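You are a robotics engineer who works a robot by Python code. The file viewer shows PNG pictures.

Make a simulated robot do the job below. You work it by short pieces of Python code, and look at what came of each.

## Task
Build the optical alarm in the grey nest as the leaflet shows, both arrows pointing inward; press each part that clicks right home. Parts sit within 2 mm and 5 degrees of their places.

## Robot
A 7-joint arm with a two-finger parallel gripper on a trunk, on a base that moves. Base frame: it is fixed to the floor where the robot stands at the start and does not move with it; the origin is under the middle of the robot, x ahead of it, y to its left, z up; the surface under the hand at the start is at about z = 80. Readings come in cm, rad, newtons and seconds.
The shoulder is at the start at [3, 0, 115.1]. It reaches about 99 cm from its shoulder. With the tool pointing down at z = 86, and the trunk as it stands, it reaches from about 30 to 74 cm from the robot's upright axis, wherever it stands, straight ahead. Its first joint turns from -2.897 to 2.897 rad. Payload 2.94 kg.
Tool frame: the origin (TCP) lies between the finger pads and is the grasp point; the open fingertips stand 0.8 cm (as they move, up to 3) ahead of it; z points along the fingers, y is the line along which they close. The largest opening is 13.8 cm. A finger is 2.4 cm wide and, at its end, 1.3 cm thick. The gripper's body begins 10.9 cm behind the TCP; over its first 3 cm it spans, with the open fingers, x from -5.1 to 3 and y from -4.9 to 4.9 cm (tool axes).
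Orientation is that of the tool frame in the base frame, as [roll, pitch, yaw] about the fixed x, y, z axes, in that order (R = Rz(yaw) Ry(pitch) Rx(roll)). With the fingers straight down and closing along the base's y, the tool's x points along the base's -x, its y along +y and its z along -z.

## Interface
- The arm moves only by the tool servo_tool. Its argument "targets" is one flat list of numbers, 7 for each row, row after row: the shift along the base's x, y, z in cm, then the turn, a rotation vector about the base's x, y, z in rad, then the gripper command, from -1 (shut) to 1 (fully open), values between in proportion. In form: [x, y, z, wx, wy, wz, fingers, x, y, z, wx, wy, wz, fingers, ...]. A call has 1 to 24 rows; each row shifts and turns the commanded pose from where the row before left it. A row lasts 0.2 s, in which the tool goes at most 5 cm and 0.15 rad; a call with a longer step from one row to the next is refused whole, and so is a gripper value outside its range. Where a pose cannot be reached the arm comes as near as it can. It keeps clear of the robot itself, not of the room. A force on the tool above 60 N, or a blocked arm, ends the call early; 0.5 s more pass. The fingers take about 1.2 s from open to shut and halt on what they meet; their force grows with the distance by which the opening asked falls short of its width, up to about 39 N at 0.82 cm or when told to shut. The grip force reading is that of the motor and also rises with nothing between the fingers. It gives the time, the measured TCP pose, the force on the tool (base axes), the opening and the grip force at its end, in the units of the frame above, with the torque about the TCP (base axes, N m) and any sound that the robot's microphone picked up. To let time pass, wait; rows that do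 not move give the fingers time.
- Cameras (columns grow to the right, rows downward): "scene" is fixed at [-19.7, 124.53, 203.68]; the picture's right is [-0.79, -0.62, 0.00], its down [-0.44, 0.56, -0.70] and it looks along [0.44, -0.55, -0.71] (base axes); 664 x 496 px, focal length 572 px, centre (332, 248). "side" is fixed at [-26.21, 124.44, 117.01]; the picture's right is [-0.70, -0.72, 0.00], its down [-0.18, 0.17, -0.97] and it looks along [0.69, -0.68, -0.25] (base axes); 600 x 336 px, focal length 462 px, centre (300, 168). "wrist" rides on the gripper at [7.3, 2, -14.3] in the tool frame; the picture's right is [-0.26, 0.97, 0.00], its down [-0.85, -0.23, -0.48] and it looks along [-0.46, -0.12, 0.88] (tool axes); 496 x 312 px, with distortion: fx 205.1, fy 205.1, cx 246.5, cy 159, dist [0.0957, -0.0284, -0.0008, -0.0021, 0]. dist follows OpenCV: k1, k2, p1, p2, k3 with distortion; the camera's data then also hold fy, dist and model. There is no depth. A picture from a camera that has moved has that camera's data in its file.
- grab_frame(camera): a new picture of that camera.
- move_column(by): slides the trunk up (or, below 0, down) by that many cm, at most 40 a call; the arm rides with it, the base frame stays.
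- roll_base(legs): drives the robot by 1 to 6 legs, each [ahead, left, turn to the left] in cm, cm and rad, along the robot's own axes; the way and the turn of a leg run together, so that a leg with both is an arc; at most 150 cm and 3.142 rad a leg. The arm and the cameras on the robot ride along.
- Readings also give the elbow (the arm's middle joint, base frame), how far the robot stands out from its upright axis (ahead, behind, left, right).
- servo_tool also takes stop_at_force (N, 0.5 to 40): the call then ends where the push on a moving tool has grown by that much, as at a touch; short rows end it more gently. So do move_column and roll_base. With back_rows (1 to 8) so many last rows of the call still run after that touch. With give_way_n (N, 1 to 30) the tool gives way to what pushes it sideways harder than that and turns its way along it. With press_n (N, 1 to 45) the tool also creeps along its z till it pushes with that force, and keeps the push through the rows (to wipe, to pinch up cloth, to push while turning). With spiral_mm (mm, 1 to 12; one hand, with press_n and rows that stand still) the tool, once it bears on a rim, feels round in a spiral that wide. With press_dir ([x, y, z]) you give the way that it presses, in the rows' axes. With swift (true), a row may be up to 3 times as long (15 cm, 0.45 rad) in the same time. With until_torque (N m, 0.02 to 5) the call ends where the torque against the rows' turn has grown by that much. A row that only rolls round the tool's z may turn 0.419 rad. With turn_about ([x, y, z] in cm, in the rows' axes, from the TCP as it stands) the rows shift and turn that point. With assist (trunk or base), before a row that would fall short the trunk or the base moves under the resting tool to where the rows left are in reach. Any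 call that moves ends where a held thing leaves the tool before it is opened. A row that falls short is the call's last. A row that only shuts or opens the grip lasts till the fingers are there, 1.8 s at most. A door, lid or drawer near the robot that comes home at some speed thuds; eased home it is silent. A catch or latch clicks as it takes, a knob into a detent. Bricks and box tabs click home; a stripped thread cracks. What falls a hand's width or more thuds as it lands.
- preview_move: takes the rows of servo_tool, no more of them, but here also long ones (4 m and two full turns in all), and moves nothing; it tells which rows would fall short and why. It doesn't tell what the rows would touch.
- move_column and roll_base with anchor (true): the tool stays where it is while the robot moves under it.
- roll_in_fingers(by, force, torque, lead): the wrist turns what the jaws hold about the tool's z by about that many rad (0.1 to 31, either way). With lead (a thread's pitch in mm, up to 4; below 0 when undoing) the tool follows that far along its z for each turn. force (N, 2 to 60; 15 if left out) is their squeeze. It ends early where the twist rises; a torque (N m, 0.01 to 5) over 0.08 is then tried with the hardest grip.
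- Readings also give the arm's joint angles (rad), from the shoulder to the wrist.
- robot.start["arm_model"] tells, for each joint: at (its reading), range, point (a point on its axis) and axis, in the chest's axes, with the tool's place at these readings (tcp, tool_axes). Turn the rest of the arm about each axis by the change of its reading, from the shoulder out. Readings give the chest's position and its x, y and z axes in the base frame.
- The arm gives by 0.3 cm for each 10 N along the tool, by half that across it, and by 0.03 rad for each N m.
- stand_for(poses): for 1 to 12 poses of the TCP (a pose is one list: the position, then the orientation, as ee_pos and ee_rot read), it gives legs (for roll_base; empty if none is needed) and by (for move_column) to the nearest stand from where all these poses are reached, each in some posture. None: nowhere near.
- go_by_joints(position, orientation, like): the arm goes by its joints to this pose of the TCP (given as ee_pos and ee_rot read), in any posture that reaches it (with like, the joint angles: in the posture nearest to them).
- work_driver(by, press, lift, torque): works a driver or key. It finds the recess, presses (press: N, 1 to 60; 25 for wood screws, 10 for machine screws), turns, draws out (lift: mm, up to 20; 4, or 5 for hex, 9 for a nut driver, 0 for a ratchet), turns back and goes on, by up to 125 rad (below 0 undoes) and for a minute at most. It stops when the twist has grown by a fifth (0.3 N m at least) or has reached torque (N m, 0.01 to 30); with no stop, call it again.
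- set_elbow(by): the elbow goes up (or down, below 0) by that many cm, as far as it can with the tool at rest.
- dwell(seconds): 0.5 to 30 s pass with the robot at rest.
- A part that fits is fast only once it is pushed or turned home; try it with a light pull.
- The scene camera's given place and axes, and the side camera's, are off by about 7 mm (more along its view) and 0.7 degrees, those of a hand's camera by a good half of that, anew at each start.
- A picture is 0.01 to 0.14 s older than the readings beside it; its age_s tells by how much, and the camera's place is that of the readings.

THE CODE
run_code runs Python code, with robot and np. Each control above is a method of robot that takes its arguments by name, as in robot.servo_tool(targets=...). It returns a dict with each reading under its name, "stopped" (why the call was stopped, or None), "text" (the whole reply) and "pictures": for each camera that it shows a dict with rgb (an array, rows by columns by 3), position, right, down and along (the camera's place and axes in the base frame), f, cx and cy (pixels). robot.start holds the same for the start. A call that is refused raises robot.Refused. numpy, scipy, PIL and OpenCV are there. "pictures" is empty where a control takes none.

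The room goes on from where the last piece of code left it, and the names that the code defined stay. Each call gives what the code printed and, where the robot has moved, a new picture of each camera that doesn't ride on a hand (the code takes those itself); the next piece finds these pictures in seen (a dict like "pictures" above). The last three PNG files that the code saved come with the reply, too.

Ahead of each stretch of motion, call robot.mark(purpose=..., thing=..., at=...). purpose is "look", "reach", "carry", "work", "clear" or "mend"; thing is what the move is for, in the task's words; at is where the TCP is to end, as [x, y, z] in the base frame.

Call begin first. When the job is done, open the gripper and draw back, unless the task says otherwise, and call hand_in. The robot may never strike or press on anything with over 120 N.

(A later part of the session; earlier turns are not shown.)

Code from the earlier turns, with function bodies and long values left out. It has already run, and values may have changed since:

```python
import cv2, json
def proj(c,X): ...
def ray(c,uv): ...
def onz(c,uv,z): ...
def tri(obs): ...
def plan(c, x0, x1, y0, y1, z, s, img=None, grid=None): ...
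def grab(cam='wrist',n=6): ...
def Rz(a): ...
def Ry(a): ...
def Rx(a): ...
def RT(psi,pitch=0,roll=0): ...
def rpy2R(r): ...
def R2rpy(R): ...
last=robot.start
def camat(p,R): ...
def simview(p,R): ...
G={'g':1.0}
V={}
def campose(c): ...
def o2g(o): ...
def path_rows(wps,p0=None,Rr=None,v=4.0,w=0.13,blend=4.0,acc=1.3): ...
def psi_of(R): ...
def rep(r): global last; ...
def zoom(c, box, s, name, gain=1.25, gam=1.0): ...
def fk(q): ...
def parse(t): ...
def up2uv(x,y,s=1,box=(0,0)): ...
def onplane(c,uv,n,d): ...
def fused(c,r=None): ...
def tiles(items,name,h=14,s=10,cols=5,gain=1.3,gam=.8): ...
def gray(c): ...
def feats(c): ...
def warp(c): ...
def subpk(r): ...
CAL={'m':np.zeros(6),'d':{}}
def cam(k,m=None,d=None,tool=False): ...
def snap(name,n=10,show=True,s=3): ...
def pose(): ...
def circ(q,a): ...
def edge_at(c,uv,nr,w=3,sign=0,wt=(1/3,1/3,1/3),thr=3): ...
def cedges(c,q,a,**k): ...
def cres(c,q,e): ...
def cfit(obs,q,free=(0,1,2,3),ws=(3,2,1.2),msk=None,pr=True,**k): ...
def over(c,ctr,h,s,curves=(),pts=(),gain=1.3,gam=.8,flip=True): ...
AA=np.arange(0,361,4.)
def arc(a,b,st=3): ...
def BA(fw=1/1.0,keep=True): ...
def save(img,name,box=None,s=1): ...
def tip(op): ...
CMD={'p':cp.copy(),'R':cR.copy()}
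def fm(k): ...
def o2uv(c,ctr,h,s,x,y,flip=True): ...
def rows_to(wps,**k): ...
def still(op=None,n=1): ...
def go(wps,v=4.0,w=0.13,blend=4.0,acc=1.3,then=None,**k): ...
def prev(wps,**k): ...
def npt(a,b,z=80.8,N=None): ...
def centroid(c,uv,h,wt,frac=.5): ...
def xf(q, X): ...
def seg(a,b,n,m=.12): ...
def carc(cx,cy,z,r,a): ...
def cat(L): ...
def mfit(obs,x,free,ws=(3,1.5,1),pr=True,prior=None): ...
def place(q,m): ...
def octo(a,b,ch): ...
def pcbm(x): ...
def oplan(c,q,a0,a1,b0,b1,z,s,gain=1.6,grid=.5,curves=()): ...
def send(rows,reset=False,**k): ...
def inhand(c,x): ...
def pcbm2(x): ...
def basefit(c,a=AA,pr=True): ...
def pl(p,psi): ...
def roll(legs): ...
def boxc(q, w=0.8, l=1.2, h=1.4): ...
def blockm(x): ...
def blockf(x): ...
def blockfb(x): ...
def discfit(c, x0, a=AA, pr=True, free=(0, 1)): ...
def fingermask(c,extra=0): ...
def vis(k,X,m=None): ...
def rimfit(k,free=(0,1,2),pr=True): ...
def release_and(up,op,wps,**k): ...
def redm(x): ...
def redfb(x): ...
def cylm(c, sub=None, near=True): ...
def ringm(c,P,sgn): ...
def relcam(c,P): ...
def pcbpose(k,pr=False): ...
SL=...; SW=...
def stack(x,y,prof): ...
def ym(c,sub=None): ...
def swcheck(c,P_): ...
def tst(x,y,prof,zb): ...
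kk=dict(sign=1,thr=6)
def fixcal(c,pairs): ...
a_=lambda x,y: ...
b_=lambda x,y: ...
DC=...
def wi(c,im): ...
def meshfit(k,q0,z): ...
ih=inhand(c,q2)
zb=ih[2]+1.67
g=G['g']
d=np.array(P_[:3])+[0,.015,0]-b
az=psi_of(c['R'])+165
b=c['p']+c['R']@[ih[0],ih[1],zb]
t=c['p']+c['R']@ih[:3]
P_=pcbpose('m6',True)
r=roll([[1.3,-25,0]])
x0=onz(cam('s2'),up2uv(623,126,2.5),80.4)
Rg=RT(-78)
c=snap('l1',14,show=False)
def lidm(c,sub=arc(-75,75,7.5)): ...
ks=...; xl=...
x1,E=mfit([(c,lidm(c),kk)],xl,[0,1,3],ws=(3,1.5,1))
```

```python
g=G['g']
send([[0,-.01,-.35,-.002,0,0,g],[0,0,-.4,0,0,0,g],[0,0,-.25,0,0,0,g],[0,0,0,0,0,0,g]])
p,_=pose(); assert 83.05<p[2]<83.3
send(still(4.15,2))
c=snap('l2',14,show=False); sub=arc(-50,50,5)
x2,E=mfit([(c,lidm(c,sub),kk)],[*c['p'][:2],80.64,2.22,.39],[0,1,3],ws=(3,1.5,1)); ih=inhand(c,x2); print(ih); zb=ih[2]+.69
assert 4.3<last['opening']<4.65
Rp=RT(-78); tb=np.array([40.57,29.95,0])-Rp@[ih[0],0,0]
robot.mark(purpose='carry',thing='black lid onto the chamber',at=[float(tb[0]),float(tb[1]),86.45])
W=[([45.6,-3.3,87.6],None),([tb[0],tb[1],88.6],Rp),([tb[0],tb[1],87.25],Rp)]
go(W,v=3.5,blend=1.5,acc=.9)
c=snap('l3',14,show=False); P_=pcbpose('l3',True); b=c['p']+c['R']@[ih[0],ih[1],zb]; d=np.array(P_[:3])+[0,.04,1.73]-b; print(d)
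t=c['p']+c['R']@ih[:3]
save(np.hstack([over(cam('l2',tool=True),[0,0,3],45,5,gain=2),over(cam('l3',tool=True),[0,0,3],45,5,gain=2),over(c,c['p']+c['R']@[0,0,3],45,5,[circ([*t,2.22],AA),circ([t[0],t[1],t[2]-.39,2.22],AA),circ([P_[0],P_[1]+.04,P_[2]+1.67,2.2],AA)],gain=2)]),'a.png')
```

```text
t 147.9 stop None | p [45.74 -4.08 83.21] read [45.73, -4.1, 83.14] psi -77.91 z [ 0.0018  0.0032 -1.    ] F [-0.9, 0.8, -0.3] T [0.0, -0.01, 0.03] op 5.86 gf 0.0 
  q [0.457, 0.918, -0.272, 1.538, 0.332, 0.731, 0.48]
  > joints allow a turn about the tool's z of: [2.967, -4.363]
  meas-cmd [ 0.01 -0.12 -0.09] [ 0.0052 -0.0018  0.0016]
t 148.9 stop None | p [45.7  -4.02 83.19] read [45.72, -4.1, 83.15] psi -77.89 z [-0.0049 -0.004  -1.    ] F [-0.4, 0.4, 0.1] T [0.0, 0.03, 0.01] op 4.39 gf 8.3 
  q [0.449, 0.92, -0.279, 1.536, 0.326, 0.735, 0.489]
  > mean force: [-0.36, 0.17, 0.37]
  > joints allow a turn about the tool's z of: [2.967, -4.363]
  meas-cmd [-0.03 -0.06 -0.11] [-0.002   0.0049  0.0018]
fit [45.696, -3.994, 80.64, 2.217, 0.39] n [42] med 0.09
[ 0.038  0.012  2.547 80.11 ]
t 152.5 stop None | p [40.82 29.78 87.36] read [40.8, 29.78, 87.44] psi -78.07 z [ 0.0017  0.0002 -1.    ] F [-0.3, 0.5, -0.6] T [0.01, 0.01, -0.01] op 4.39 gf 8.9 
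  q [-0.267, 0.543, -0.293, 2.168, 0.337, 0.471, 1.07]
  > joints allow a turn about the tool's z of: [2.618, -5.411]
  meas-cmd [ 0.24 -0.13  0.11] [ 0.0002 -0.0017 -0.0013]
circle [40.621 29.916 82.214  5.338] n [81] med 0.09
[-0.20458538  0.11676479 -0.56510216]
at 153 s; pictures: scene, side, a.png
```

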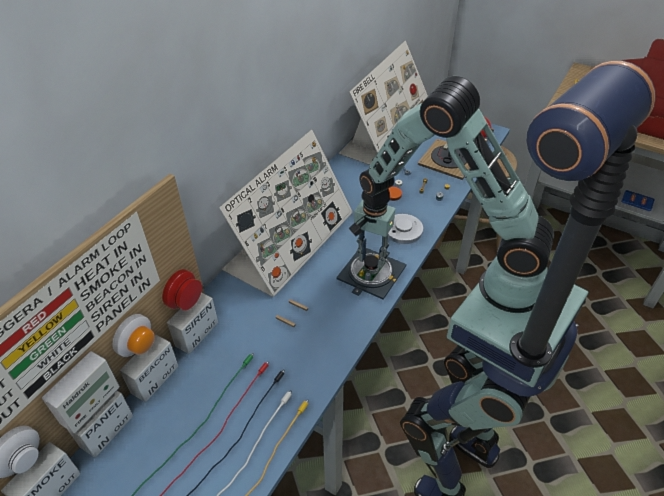

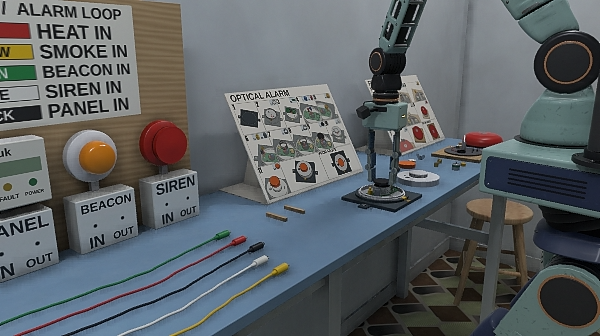

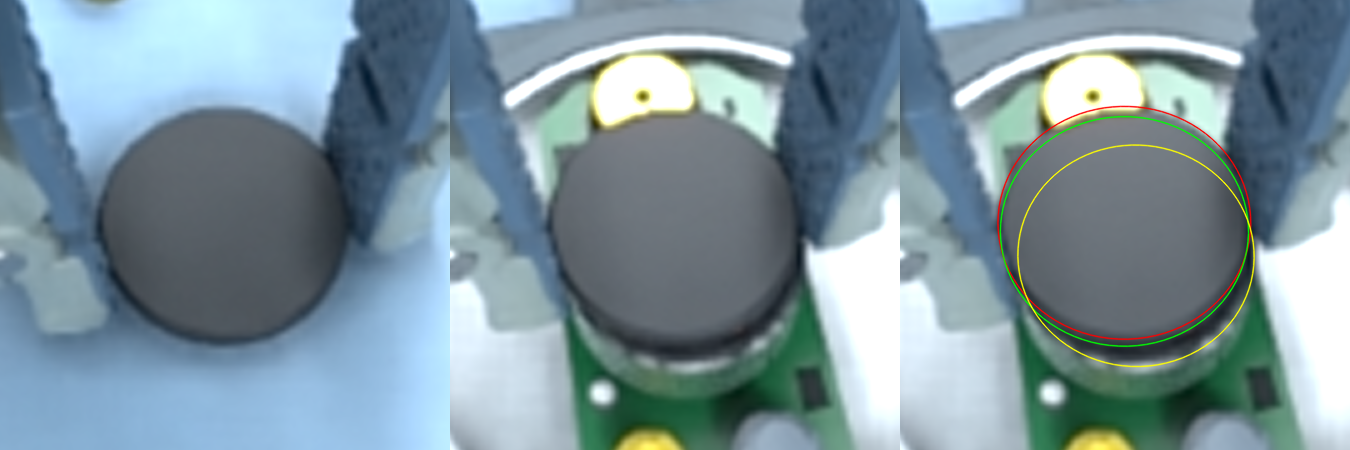

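```python
g=G['g']
send([[-.17,.1,-.25,0,0,0,g]])
c=snap('l4',10,show=False); P_=pcbpose('l4',True); b=c['p']+c['R']@[ih[0],ih[1],zb]; d=np.array(P_[:3])+[0,.05,1.73]-b; print(d)
assert np.hypot(*d[:2])<.15
robot.mark(purpose='work',thing='press the black lid home',at=[40.62,29.9,86.45])
send([[d[0]*.8,d[1]*.8,-.03,0,0,0,g]]+[[0,0,-.12,0,0,0,g]]*11,stop_at_force=9)
c=snap('l5',10,show=False); P_=pcbpose('l5',True); b=c['p']+c['R']@[ih[0],ih[1],zb]; print(np.array(P_[:3])+[0,.05,1.73]-b)
save(np.hstack([over(cam(k,tool=True),[0,0,3],45,5,gain=2) for k in('l3','l4','l5')]),'a.png')
D1=grab('side',12); save(cv2.resize(D1['rgb'][165:210,350:415]*1.6,None,fx=18,fy=18,interpolation=cv2.INTER_CUBIC),'c.png')
```

```text
t 153.0 stop None | p [40.43 29.95 87.06] read [40.4, 29.92, 87.09] psi -78.01 z [ 0.0003  0.002  -1.    ] F [0.2, 0.0, 0.6] T [0.01, -0.01, 0.0] op 4.39 gf 8.1 
  q [-0.267, 0.545, -0.29, 2.175, 0.342, 0.463, 1.068]
  > joints allow a turn about the tool's z of: [2.618, -5.411]
  meas-cmd [ 0.02 -0.07  0.06] [ 0.002  -0.0003 -0.0001]
circle [40.447 29.974 82.102  5.338] n [78] med 0.09
[ 0.01074312  0.01173403 -0.38093676]
t 155.2 stop stopped in row 8: the force on the tool changed by as much as was asked; the commanded pose now lies on the row's line, as far along as the tool got | p [40.55 29.8  86.68] read [40.58, 29.81, 86.64] psi -78.07 z [ 0.0011  0.001  -1.    ] F [-0.3, 0.0, 1.0] T [0.02, 0.0, 0.02] op 4.39 gf 8.7 
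  q [-0.262, 0.555, -0.283, 2.175, 0.347, 0.452, 1.063]
  > joints allow a turn about the tool's z of: [2.618, -5.411]
  > stopped in row 8: the force on the tool changed by as much as was asked; the commanded pose now lies on the row's line, as far along as the tool got
  meas-cmd [ 0.14 -0.23  0.55] [ 0.001  -0.0011 -0.0012]
circle [40.585 29.814 82.132  5.338] n [79] med 0.10
[0.02552108 0.00420285 0.02663511]
at 155 s; pictures: scene, side, a.png, c.png
```

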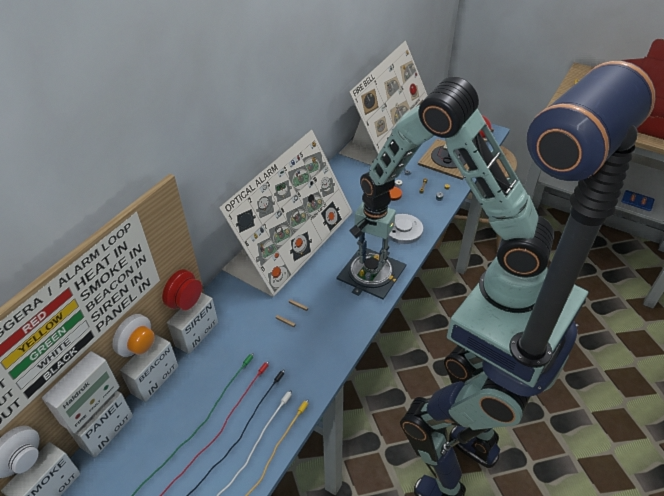

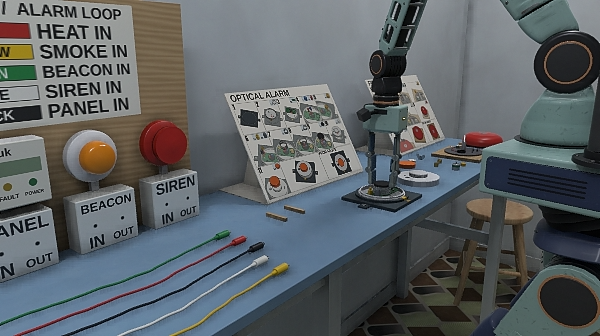

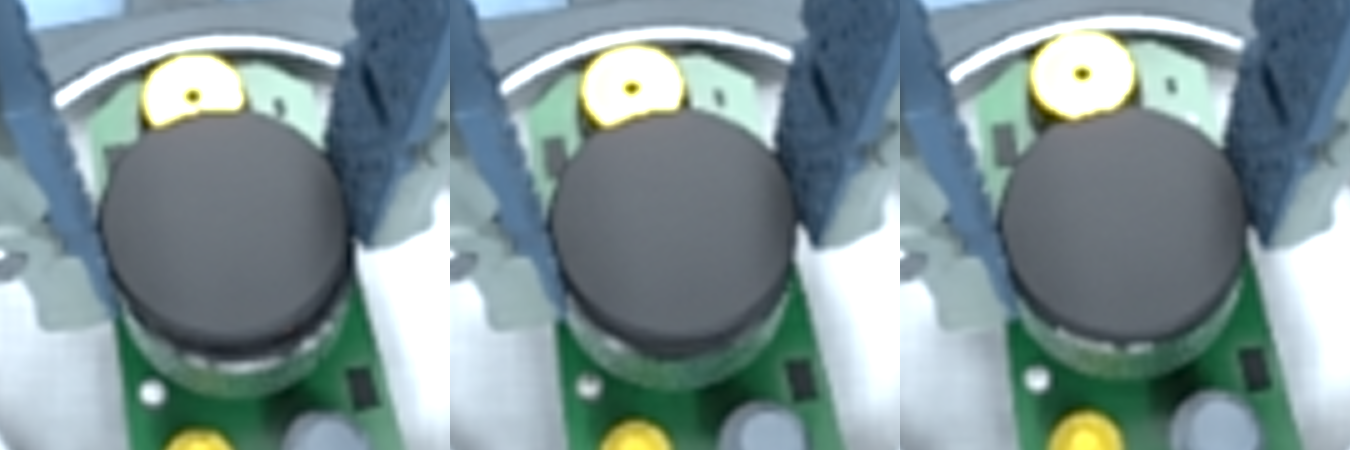

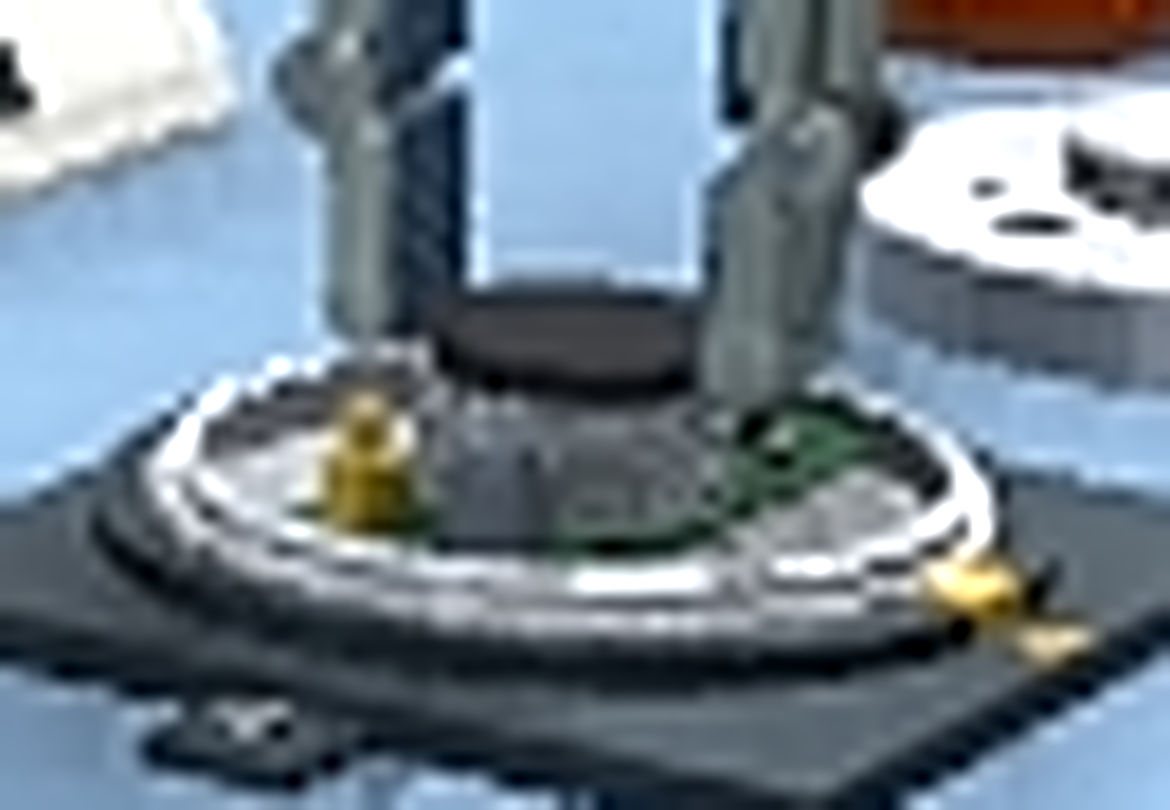

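```python
g=o2g(3.84)
r=send([[0,0,-.15,0,0,0,G['g']],[0,0,0,0,0,0,g],[0,0,-.2,0,0,0,g],[0,0,-.2,0,0,0,g]]+[[0,0,0,0,0,0,g]]*3)
c=snap('l6',10,show=False); P_=pcbpose('l6',True); b=c['p']+c['R']@[ih[0],ih[1],zb]; print(np.array(P_[:3])+[0,.05,1.73]-b)
save(np.hstack([over(cam(k,tool=True),[0,0,3],45,7,gain=2) for k in('l5','l6')]),'a.png')
```

```text
t 156.8 stop None | p [40.58 29.89 86.59] read [40.6, 29.87, 86.62] psi -78.03 z [ 0.0004  0.0009 -1.    ] F [-1.8, 0.7, 13.2] T [-0.04, 0.1, 0.03] op 4.39 gf 21.3 
  q [-0.26, 0.56, -0.281, 2.173, 0.349, 0.45, 1.061]
  > mean force: [-1.34, 0.54, 13.49]
  > joints allow a turn about the tool's z of: [2.618, -5.411]
  > heard: snap
  meas-cmd [ 0.16 -0.14  0.46] [ 0.0009 -0.0004 -0.0006]
circle [40.607 29.926 82.158  5.338] n [78] med 0.10
[0.02531085 0.02774426 0.14664196]
at 157 s; pictures: scene, side, a.png
```

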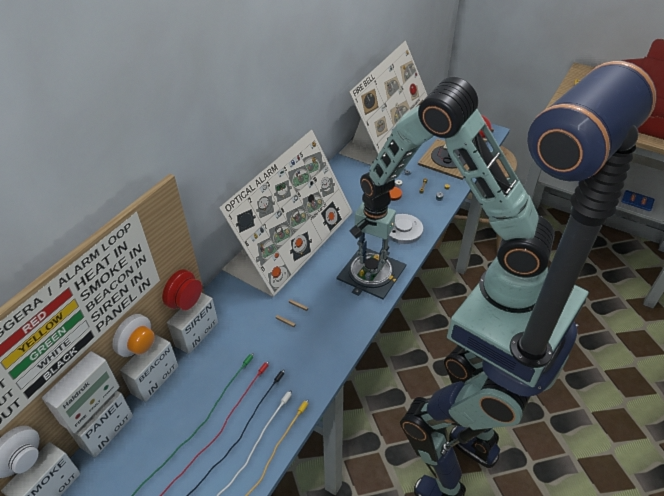

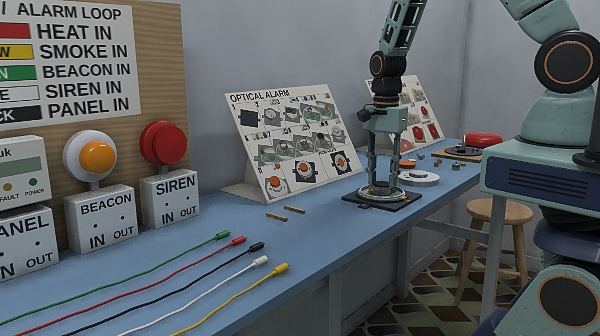

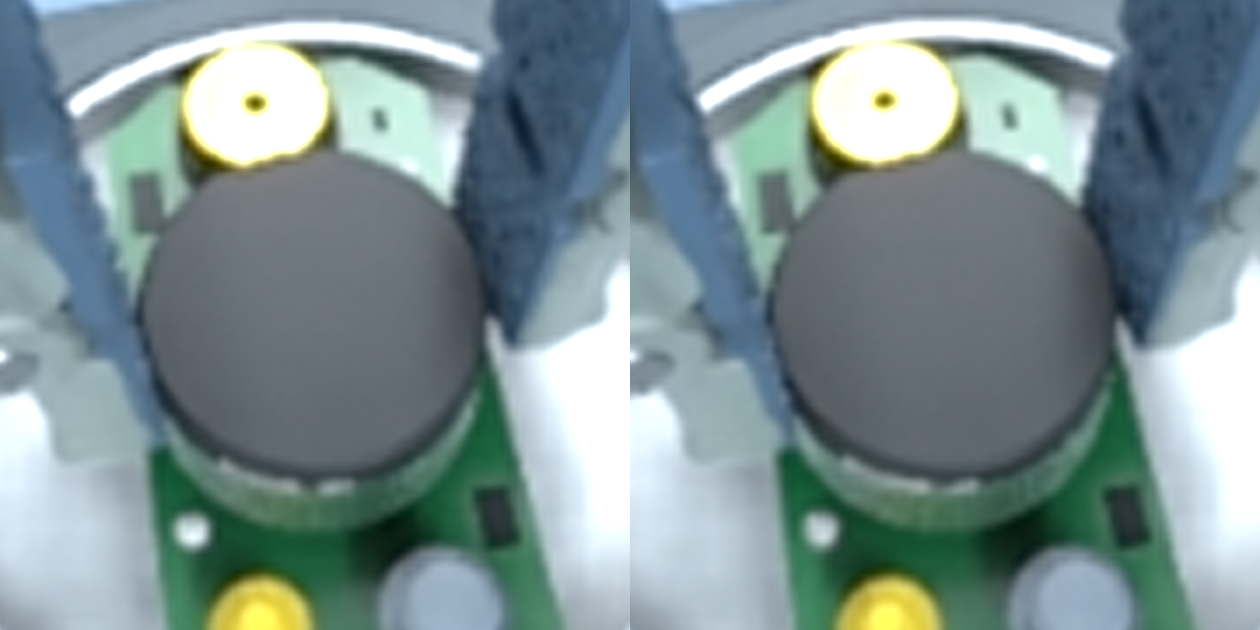

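```python
g=G['g']
r=send([[.05,-.04,-.25,0,0,0,g],[.03,0,-.25,0,0,0,g],[0,0,-.22,0,0,0,g]]+[[0,0,0,0,0,0,g]]*2)
c=snap('l7',10,show=False); P_=pcbpose('l7',True); b=c['p']+c['R']@[ih[0],ih[1],zb]; print(np.array(P_[:3])+[0,.05,1.73]-b)
save(np.hstack([over(cam(k,tool=True),[0,0,3],45,7,gain=2) for k in('l6','l7')]),'a.png')
```

```text
t 157.9 stop None | p [40.44 29.86 86.53] read [40.47, 29.9, 86.53] psi -77.99 z [ 0.0063  0.0033 -1.    ] F [-4.3, 0.1, 30.9] T [0.03, 0.07, 0.0] op 4.39 gf 22.4 
  q [-0.253, 0.564, -0.276, 2.173, 0.356, 0.443, 1.054]
  > mean force: [-3.58, 0.27, 30.79]
  > joints allow a turn about the tool's z of: [2.618, -5.411]
  meas-cmd [-0.06 -0.13  1.11] [ 0.0033 -0.0063  0.0002]
circle [40.481 29.903 82.19   5.338] n [78] med 0.10
[0.01618242 0.02771659 0.24020578]
at 158 s; pictures: scene, side, a.png
```

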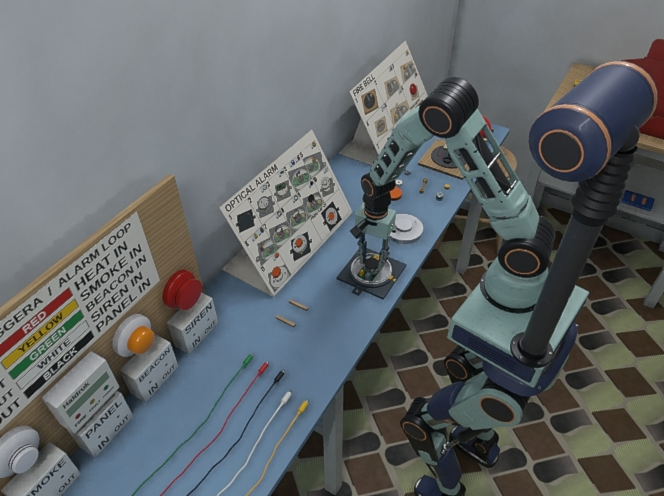

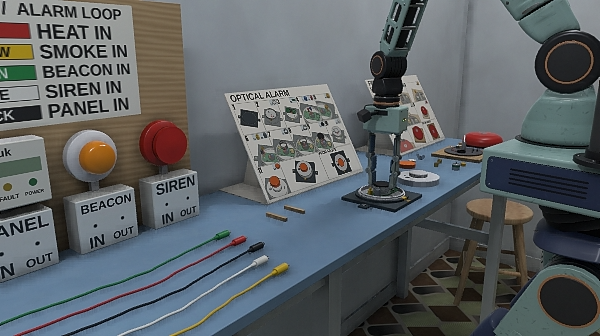

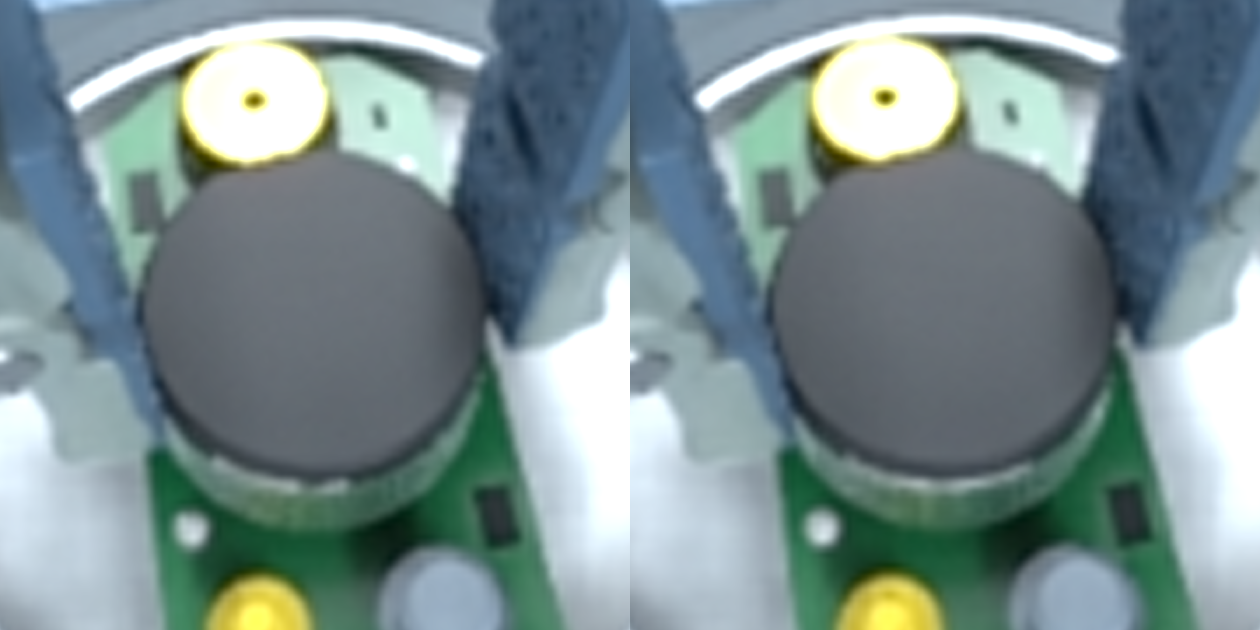

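```python
ks=('A','base4','start','s2','s4')
qs,Es=cfit([(cam(k),np.degrees(np.arctan2(*(cam(k)['position'][:2]-[42.7,9.28])[::-1]))+arc(-50,50,5)) for k in ks[:3]],[42.71,9.28,82.6,2.62],ws=(3,2,1),sign=-1,thr=5)
save(np.hstack([over(cam(k),[42.7,9.3,82],30,7.5,[circ(qs,AA)],gain=1.1,gam=1.2) for k in ('base4','bz3','c1')]),'c.png')
robot.mark(purpose='clear',thing='black chamber lid',at=[40.55,29.9,89])
release_and(1.2,5.8,[(CMD['p']+[0,0,3.6],None)],v=2.5,acc=1.5)
c=snap('l8',show=False); P_=pcbpose('l8',True)
xl2,E=mfit([(c,lidm(c,arc(-80,80,8)),kk)],[P_[0],P_[1],P_[2]+2.3,2.2,.39],[0,1],ws=(3,1.5,1))
cv=[circ([*xf(P_,SW+[0,0,1.83]),.47],AA),circ([*xf(P_,SL+[0,0,1.6]),.22],AA),circ([P_[0],P_[1]+.04,P_[2]+2.3,2.2],AA)]
save(over(c,[40.5,30,82],66,8,cv,gain=1.5),'b.png')
Rg=RT(-106.4)
robot.mark(purpose='reach',thing='white cover',at=[42.7,9.28,84.55])
go([([41,26,89.6],RT(-83),6.4),([42.68,9.3,89],Rg,6.6),([42.68,9.3,85.0],Rg,6.6)],blend=2)
c=snap('v1',14)
```

```text
circle [42.725  9.275 82.731  2.751] n [21, 21, 21] med 0.19
t 159.7 stop None | p [40.52 30.07 88.94] read [40.54, 30.03, 88.82] psi -78.04 z [-0.0015 -0.002  -1.    ] F [0.0, 1.0, -0.1] T [0.03, 0.01, 0.0] op 5.82 gf 0.0 
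  q [-0.3, 0.501, -0.323, 2.173, 0.312, 0.511, 1.098]
  > joints allow a turn about the tool's z of: [2.618, -5.411]
  meas-cmd [ 0.02  0.09 -0.08] [-0.002   0.0015 -0.0008]
circle [40.565 30.065 82.125  5.338] n [82] med 0.10
fit [40.578, 30.116, 84.035, 2.2, 0.39] n [38] med 0.37
t 162.1 stop None | p [42.65  9.28 84.84] read [42.61, 9.34, 84.84] psi -106.46 z [ 0.0012  0.0012 -1.    ] F [0.1, -0.4, 0.5] T [-0.01, 0.02, 0.02] op 6.39 gf 0.0 
  q [0.14, 0.73, -0.387, 1.932, 0.487, 0.571, 1.0]
  > joints allow a turn about the tool's z of: [2.443, -5.236]
  meas-cmd [-0.03 -0.02 -0.16] [ 0.0012 -0.0012 -0.0011]
at 162 s; pictures: scene, side, c.png, b.png, w.png
```

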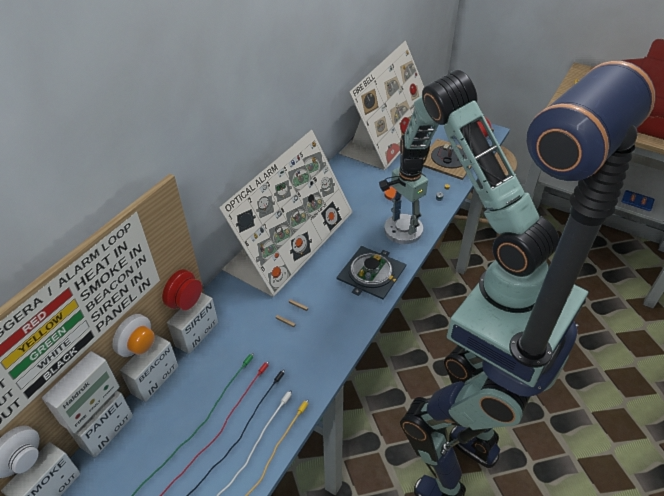

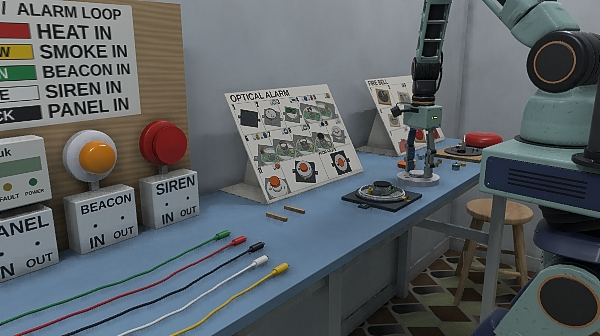

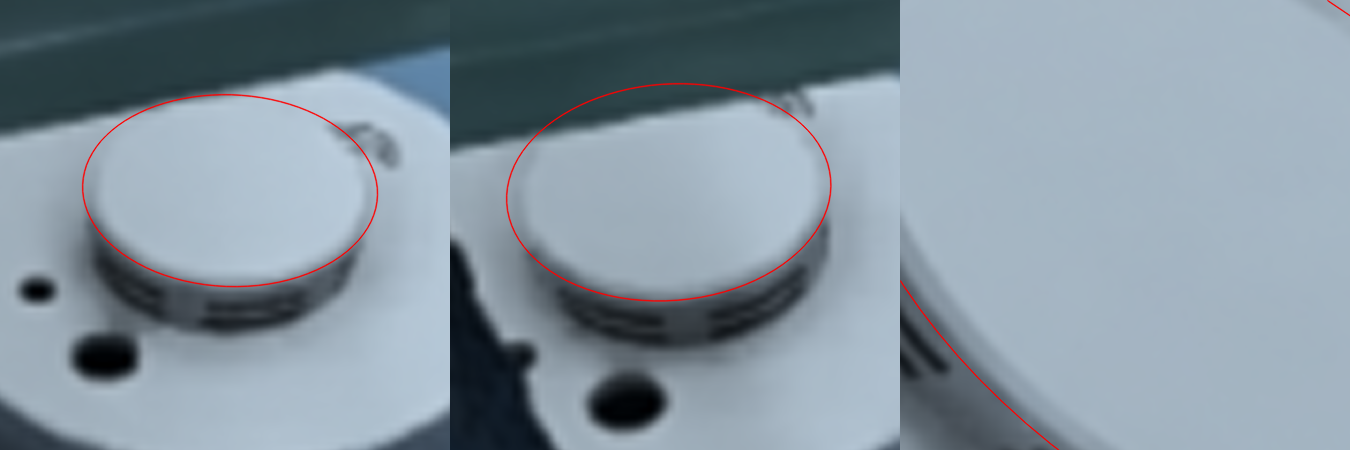

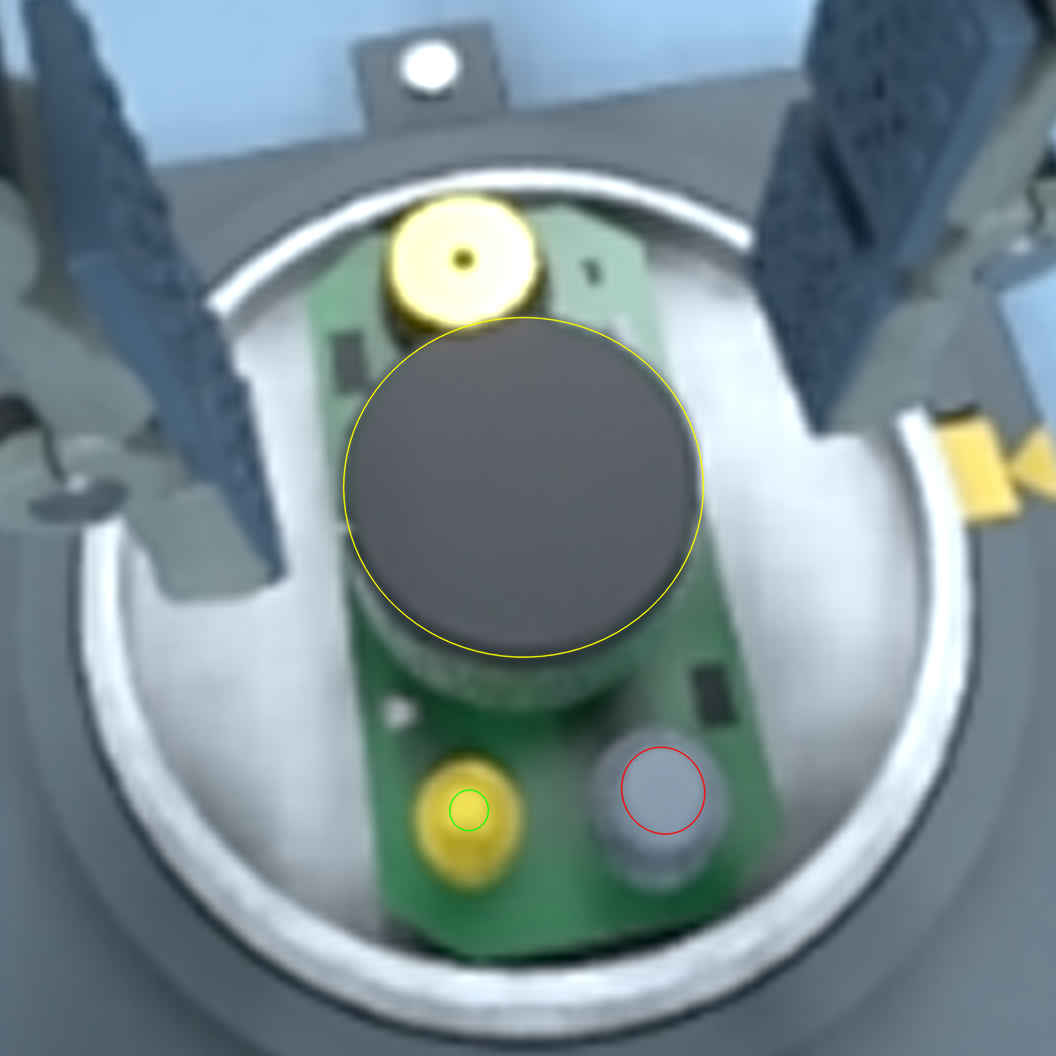

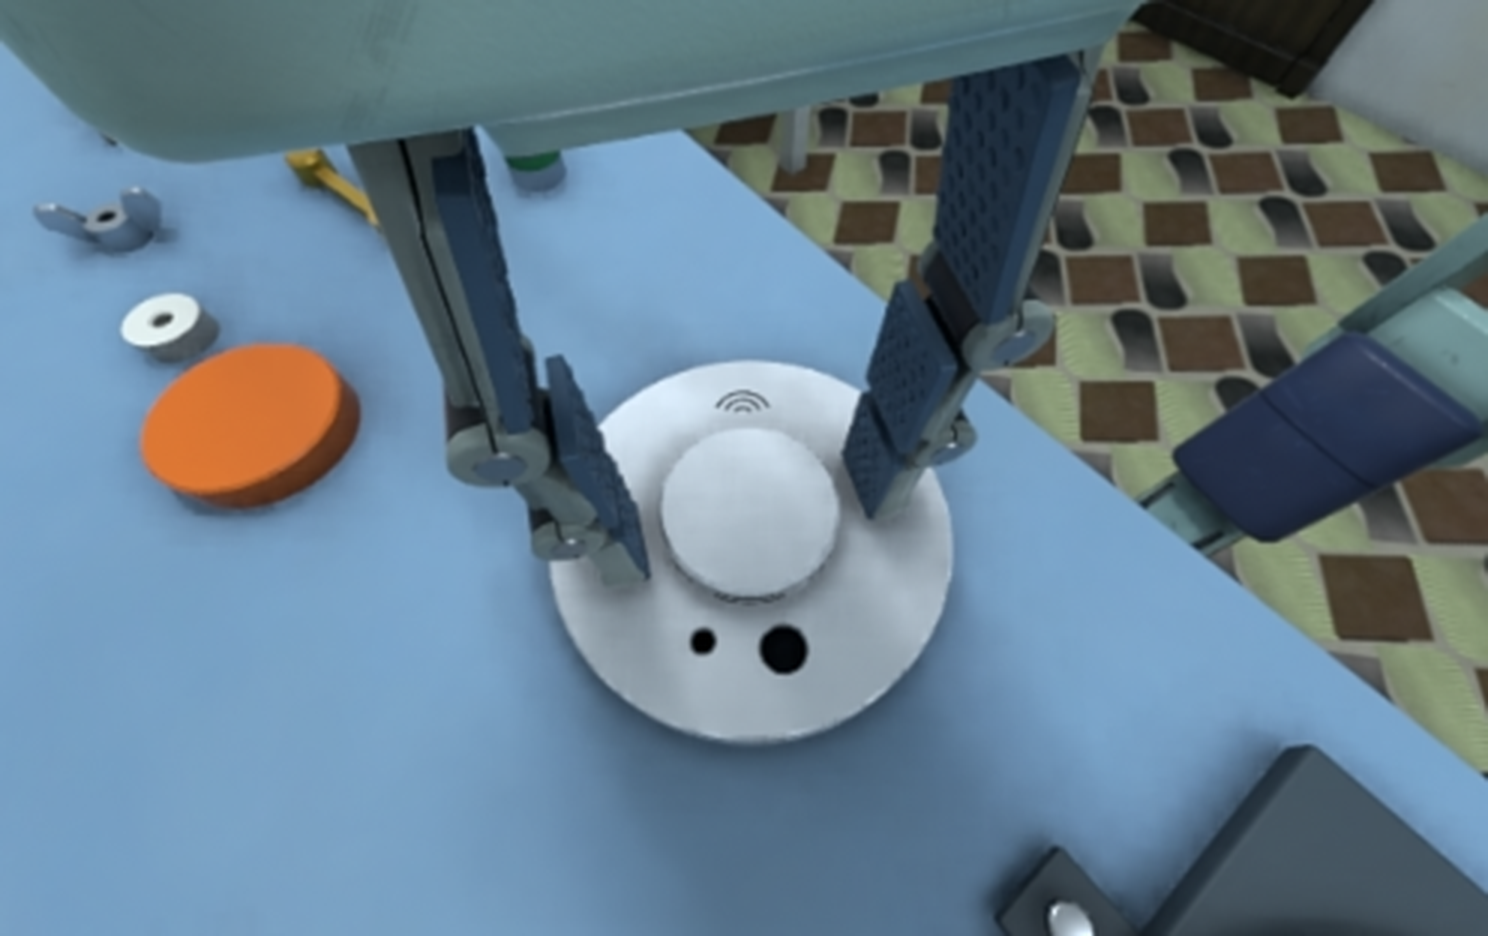

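```python
def coverfit(k,q0,free=(0,1,2),pr=True):
    c=cam(k);a=arc(0,357);a=a[vis(k,circ(q0,a))]; az=psi_of(c['R'])+165; a=a[np.cos(np.radians(a-az))<.75]
    return cfit([(c,a)],q0,ws=(3,1.5,1),free=free,sign=-1,wt=(1,0,0),thr=6,pr=pr)[0]
def holes(c,q,ang):
    o=[]
    for r_,a_,rr in((3.83,ang,.36),(3.94,ang+33.3,.66)):
        h,_=cfit([(c,arc(0,345,15))],[q[0]+r_*np.cos(np.radians(a_)),q[1]+r_*np.sin(np.radians(a_)),q[2]+.03,rr],free=(0,1,3),ws=(3,1.5,1),sign=1,pr=False); o.append(h)
        d=h[:2]-q[:2]; print('hole',h.round(3),'r %.3f ang %.2f'%(np.hypot(*d),np.degrees(np.arctan2(d[1],d[0]))))
    return o
q=coverfit('v1',[42.7,9.28,81.54,5.99]); hs=holes(c,q,38.5); print(inhand(c,q))
d=q[:2]-c['p'][:2]; g=G['g']
send(np.vstack([[[d[0],d[1],-.15,0,0,0,g],[0,0,-.15,0,0,0,g]],still(),still(4.75,2)]))
c=snap('v2',14,show=False); q=coverfit('v2',q); hs=holes(c,q,38.5); ih=inhand(c,q); print(ih)
HT=[c['R'].T@(h[:3]-c['p']) for h in hs]
assert 4.95<last['opening']<5.5
# where the two caps stand, from the last clear view
c8=cam('l8'); P8=pcbpose('l8')
yq,_=cfit([(c8,arc(0,345,15))],[*xf(P8,SL+[0,0,.95]),.6],free=(0,1,3),ws=(2,1),sign=-1,wt=(1,0,0))
gq,_=cfit([(c8,arc(0,345,15))],[*xf(P8,SW+[0,0,1.83]),.5],free=(0,1,3),ws=(2,1),sign=-1)
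for z in(yq,gq):
    d=z[:2]-np.array(P8[:2])-[0,.02]; print(d.round(3),'r %.3f ang %.2f'%(np.hypot(*d),np.degrees(np.arctan2(d[1],d[0]))))
```

```text
circle [42.716  9.311 81.552  5.99 ] n [54] med 0.10
hole [45.707 11.689 81.582  0.338] r 3.821 ang 38.48
hole [43.947 13.022 81.582  0.638] r 3.909 ang 71.65
[  0.049   0.054   3.286 112.45 ]
t 163.4 stop None | p [42.76  9.4  84.73] read [42.73, 9.43, 84.68] psi -106.41 z [ 0.0012 -0.0007 -1.    ] F [0.0, -0.9, 0.4] T [0.05, 0.04, 0.0] op 5.22 gf 16.4 
  q [0.138, 0.733, -0.386, 1.93, 0.489, 0.569, 1.004]
  > mean force: [-0.08, -0.12, 0.19]
  > joints allow a turn about the tool's z of: [2.443, -5.236]
  meas-cmd [0.01 0.07 0.03] [-0.0007 -0.0012 -0.0003]
circle [42.74   9.31  81.588  5.99 ] n [50] med 0.10
hole [45.722 11.702 81.618  0.342] r 3.823 ang 38.73
hole [43.965 13.027 81.618  0.637] r 3.914 ang 71.76
[ -0.092   0.007   3.14  112.4  ]
circle [41.452 33.758 82.685  0.623] n [24] med 0.12
circle [39.261 33.835 83.565  0.541] n [22] med 0.18
[0.886 3.693] r 3.798 ang 76.51
[-1.304  3.77 ] r 3.989 ang 109.09
at 163 s; pictures: scene, side
```

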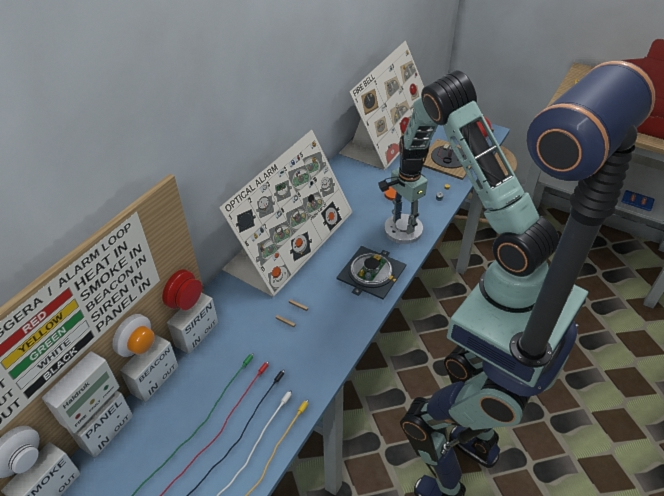

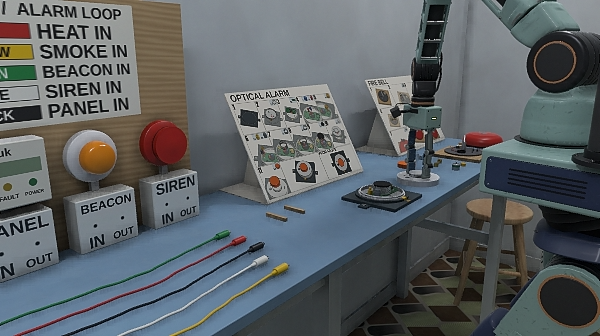

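```python
def nestfit(k,z=81.48,free=(0,1),pr=True):
    c=cam(k); az=psi_of(c['R'])+165; q0=np.array([40.55,29.95,z,6.8]); a=az+arc(-70,70,3); a=a[abs(a-187)>14]; a=a[vis(k,circ(q0,a))]
    return cfit([(c,a)],q0,ws=(3,1.5,1),free=free,sign=-1,thr=1,pr=pr)[0]
def screws(k):
    c=cam(k);o=[]
    for n,h in(('s1',11),('s2',6)):
        X=CAL['X'][n]; o.append(onz(c,centroid(c,proj(c,X),h,(1,0,-.5),frac=.35),X[2])[:2]-X[:2]+[40.53,29.92])
    return np.array(o)
for k in('c3','c4','c5','c6','l3','l8','m6'):
    r_=rimfit(k,pr=False); print(k,(r_[:2]-nestfit(k,pr=False)[:2]).round(3),(r_[:2]-screws(k)).round(3).tolist(),r_[2].round(2))
Rp=RT(-68.4); tb=np.array([40.52,29.98,0])-Rp@[ih[0],ih[1],0]
robot.mark(purpose='carry',thing='white cover onto the base',at=[float(tb[0]),float(tb[1]),86.4])
W=[([42.7,9.8,90.6],RT(-103)),([tb[0],tb[1],90.6],Rp),([tb[0],tb[1],87.9],Rp)]
go(W,v=3.2,blend=1.2,acc=.8)
c=snap('v3',14); qn=nestfit('v3'); t=c['p']+c['R']@ih[:3]; q=coverfit('v3',[*t,5.99]); print(inhand(c,q),t,screws('v3'))
save(over(c,xf([*t,6.83],[0,3.5,0]),40,10,gain=1.8),'a.png')
```

```text
c3 [-0.01  -0.026] [[0.008, -0.019], [0.002, -0.035]] 82.15
c4 [-0.011 -0.028] [[-0.012, -0.021], [-0.004, -0.033]] 82.17
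c5 [0.021 0.005] [[0.031, 0.022], [0.024, -0.014]] 82.14
c6 [0.025 0.006] [[0.032, 0.024], [0.031, 0.046]] 82.21
l3 [-0.006  0.044] [[-0.022, 0.064], [-0.002, 0.09]] 82.21
l8 [0.007 0.041] [[0.013, 0.066], [0.007, 0.024]] 82.13
m6 [-0.002  0.045] [[0.002, 0.074], [0.003, 0.044]] 82.16
t 166.5 stop None | p [40.5  30.18 87.94] read [40.39, 30.14, 87.95] psi -68.63 z [-0.0031  0.0009 -1.    ] F [-0.2, -0.1, -0.2] T [0.02, -0.01, -0.02] op 5.22 gf 17.1 
  q [-0.253, 0.522, -0.267, 2.173, 0.29, 0.482, 0.955]
  > joints allow a turn about the tool's z of: [2.793, -5.236]
  meas-cmd [0.02 0.12 0.04] [ 0.0009  0.0032 -0.004 ]
circle [40.539 29.987 81.48   6.8  ] n [27] med 0.16
circle [40.536 30.119 84.816  5.99 ] n [51] med 0.09
[-0.077  0.019  3.119 74.62 ] [40.5303609  30.10005739 84.79509754] [[40.57314806 29.96693483]
 [40.54345192 29.95854422]]
at 167 s; pictures: scene, side, w.png, a.png
```

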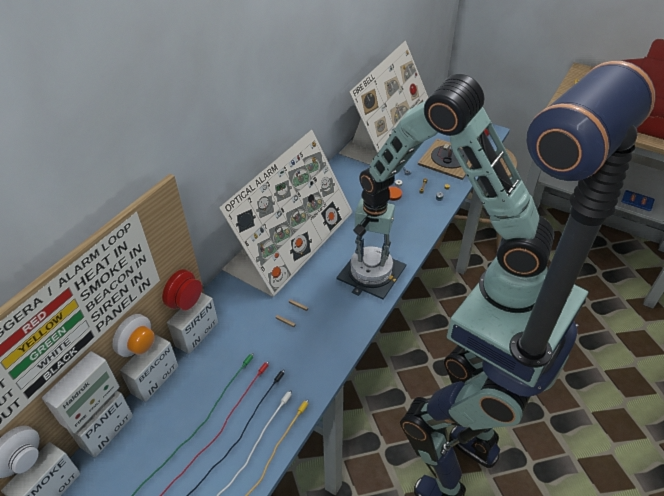

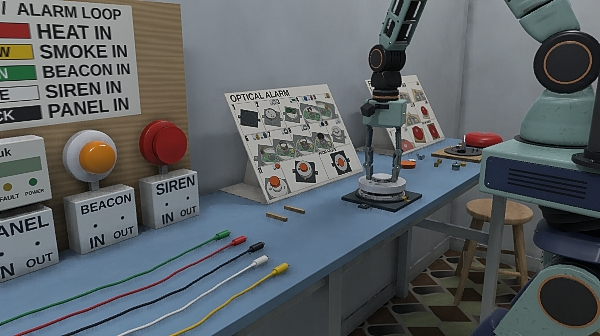

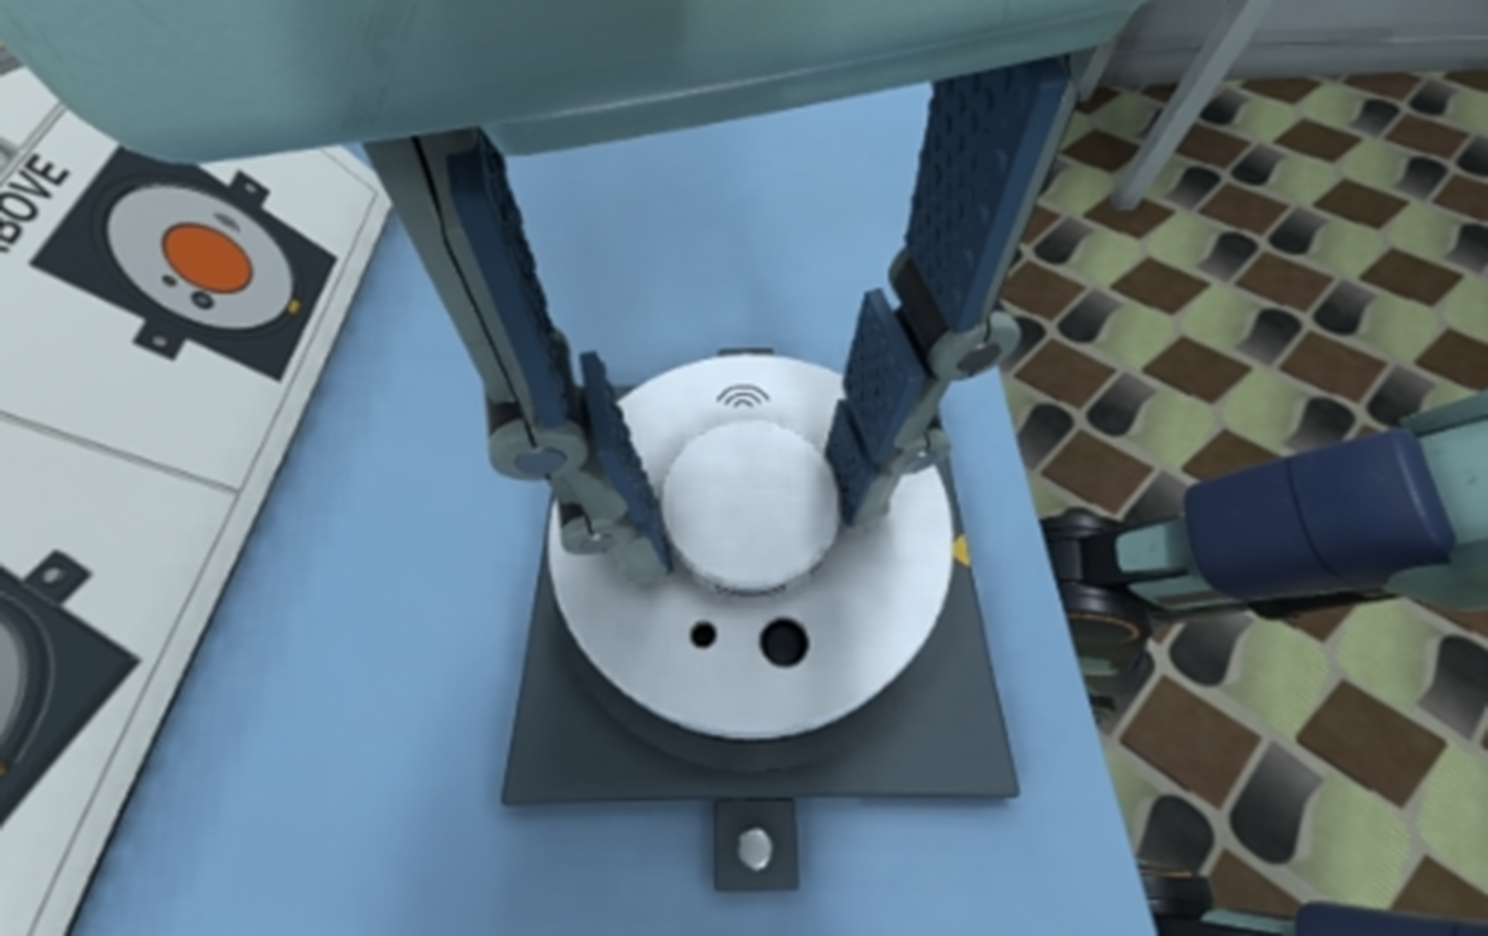

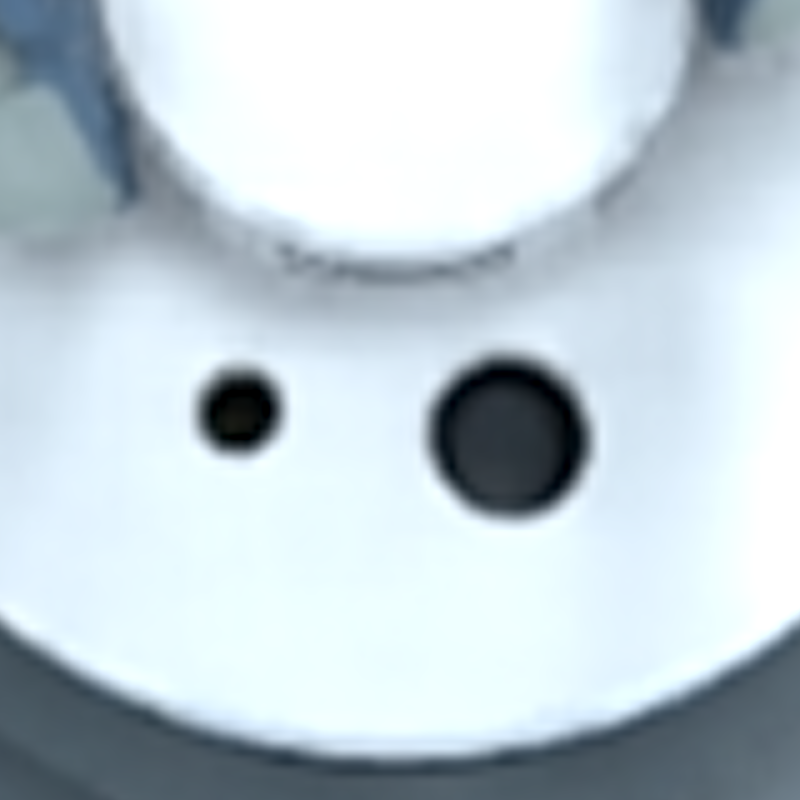

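```python
g=G['g']
send([[.02,-.07,-.2,0,-.002,.003,g],[0,0,-.3,0,0,0,g],[0,0,-.22,0,0,0,g]])
def covoff(k):
    c=cam(k); qn=nestfit(k); t=c['p']+c['R']@ih[:3]; q=coverfit(k,[*t,5.99]); s_=screws(k)[0]; d=(qn[:2]+s_)/2+[.005,.05]-q[:2]; print('off',d.round(3),'top',q[2].round(3),inhand(c,q)); return d,q
c=snap('v4',12,show=False); d,q=covoff('v4')
assert np.hypot(*d)<.15
robot.mark(purpose='work',thing='press the white cover home',at=[40.5,30.08,86.3])
send([[d[0]*.8,d[1]*.8,-.03,0,0,0,g]]+[[0,0,-.12,0,0,0,g]]*12,stop_at_force=5)
c=snap('v5',12,show=False); d,q=covoff('v5')
save(np.hstack([over(cam(k,tool=True),[3.6,1,3.1],50,6.5,gain=1.6) for k in('v4','v5')]),'a.png')
def sidez(name): D1=grab('side',12); save(cv2.resize(D1['rgb'][165:210,350:415]*1.4,None,fx=18,fy=18,interpolation=cv2.INTER_CUBIC),name); return D1
D5=sidez('c.png')
```

```text
t 167.4 stop None | p [40.69 29.96 87.17] read [40.64, 29.92, 87.14] psi -68.58 z [-0.0023  0.001  -1.    ] F [0.1, -0.4, -0.2] T [0.02, 0.01, 0.03] op 5.22 gf 16.4 
  q [-0.241, 0.543, -0.257, 2.171, 0.3, 0.463, 0.942]
  > joints allow a turn about the tool's z of: [2.793, -5.236]
  meas-cmd [ 0.19 -0.03 -0.01] [ 0.001   0.0043 -0.0062]
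circle [40.652 29.869 81.48   6.8  ] n [29] med 0.20
circle [40.733 29.898 84.05   5.99 ] n [50] med 0.09
off [-0.062  0.006] top 84.05 [-0.075  0.02   3.12  74.57 ]
t 169.8 stop stopped in row 9: the force on the tool changed by as much as was asked; the commanded pose now lies on the row's line, as far along as the tool got | p [40.56 29.98 86.49] read [40.54, 29.96, 86.43] psi -68.43 z [ 0.0016  0.0002 -1.    ] F [-0.2, 0.3, 0.4] T [0.05, -0.02, 0.05] op 5.22 gf 16.8 
  q [-0.23, 0.557, -0.246, 2.175, 0.307, 0.442, 0.93]
  > joints allow a turn about the tool's z of: [2.793, -5.236]
  > heard: snap
  > stopped in row 9: the force on the tool changed by as much as was asked; the commanded pose now lies on the row's line, as far along as the tool got
  meas-cmd [ 0.11 -0.02  0.3 ] [ 0.0002  0.0004 -0.0035]
circle [40.571 29.934 81.48   6.8  ] n [42] med 0.10
circle [40.619 29.915 83.379  5.99 ] n [51] med 0.09
off [-0.041  0.061] top 83.379 [-0.082  0.023  3.115 74.42 ]
at 170 s; pictures: scene, side, a.png, c.png
```

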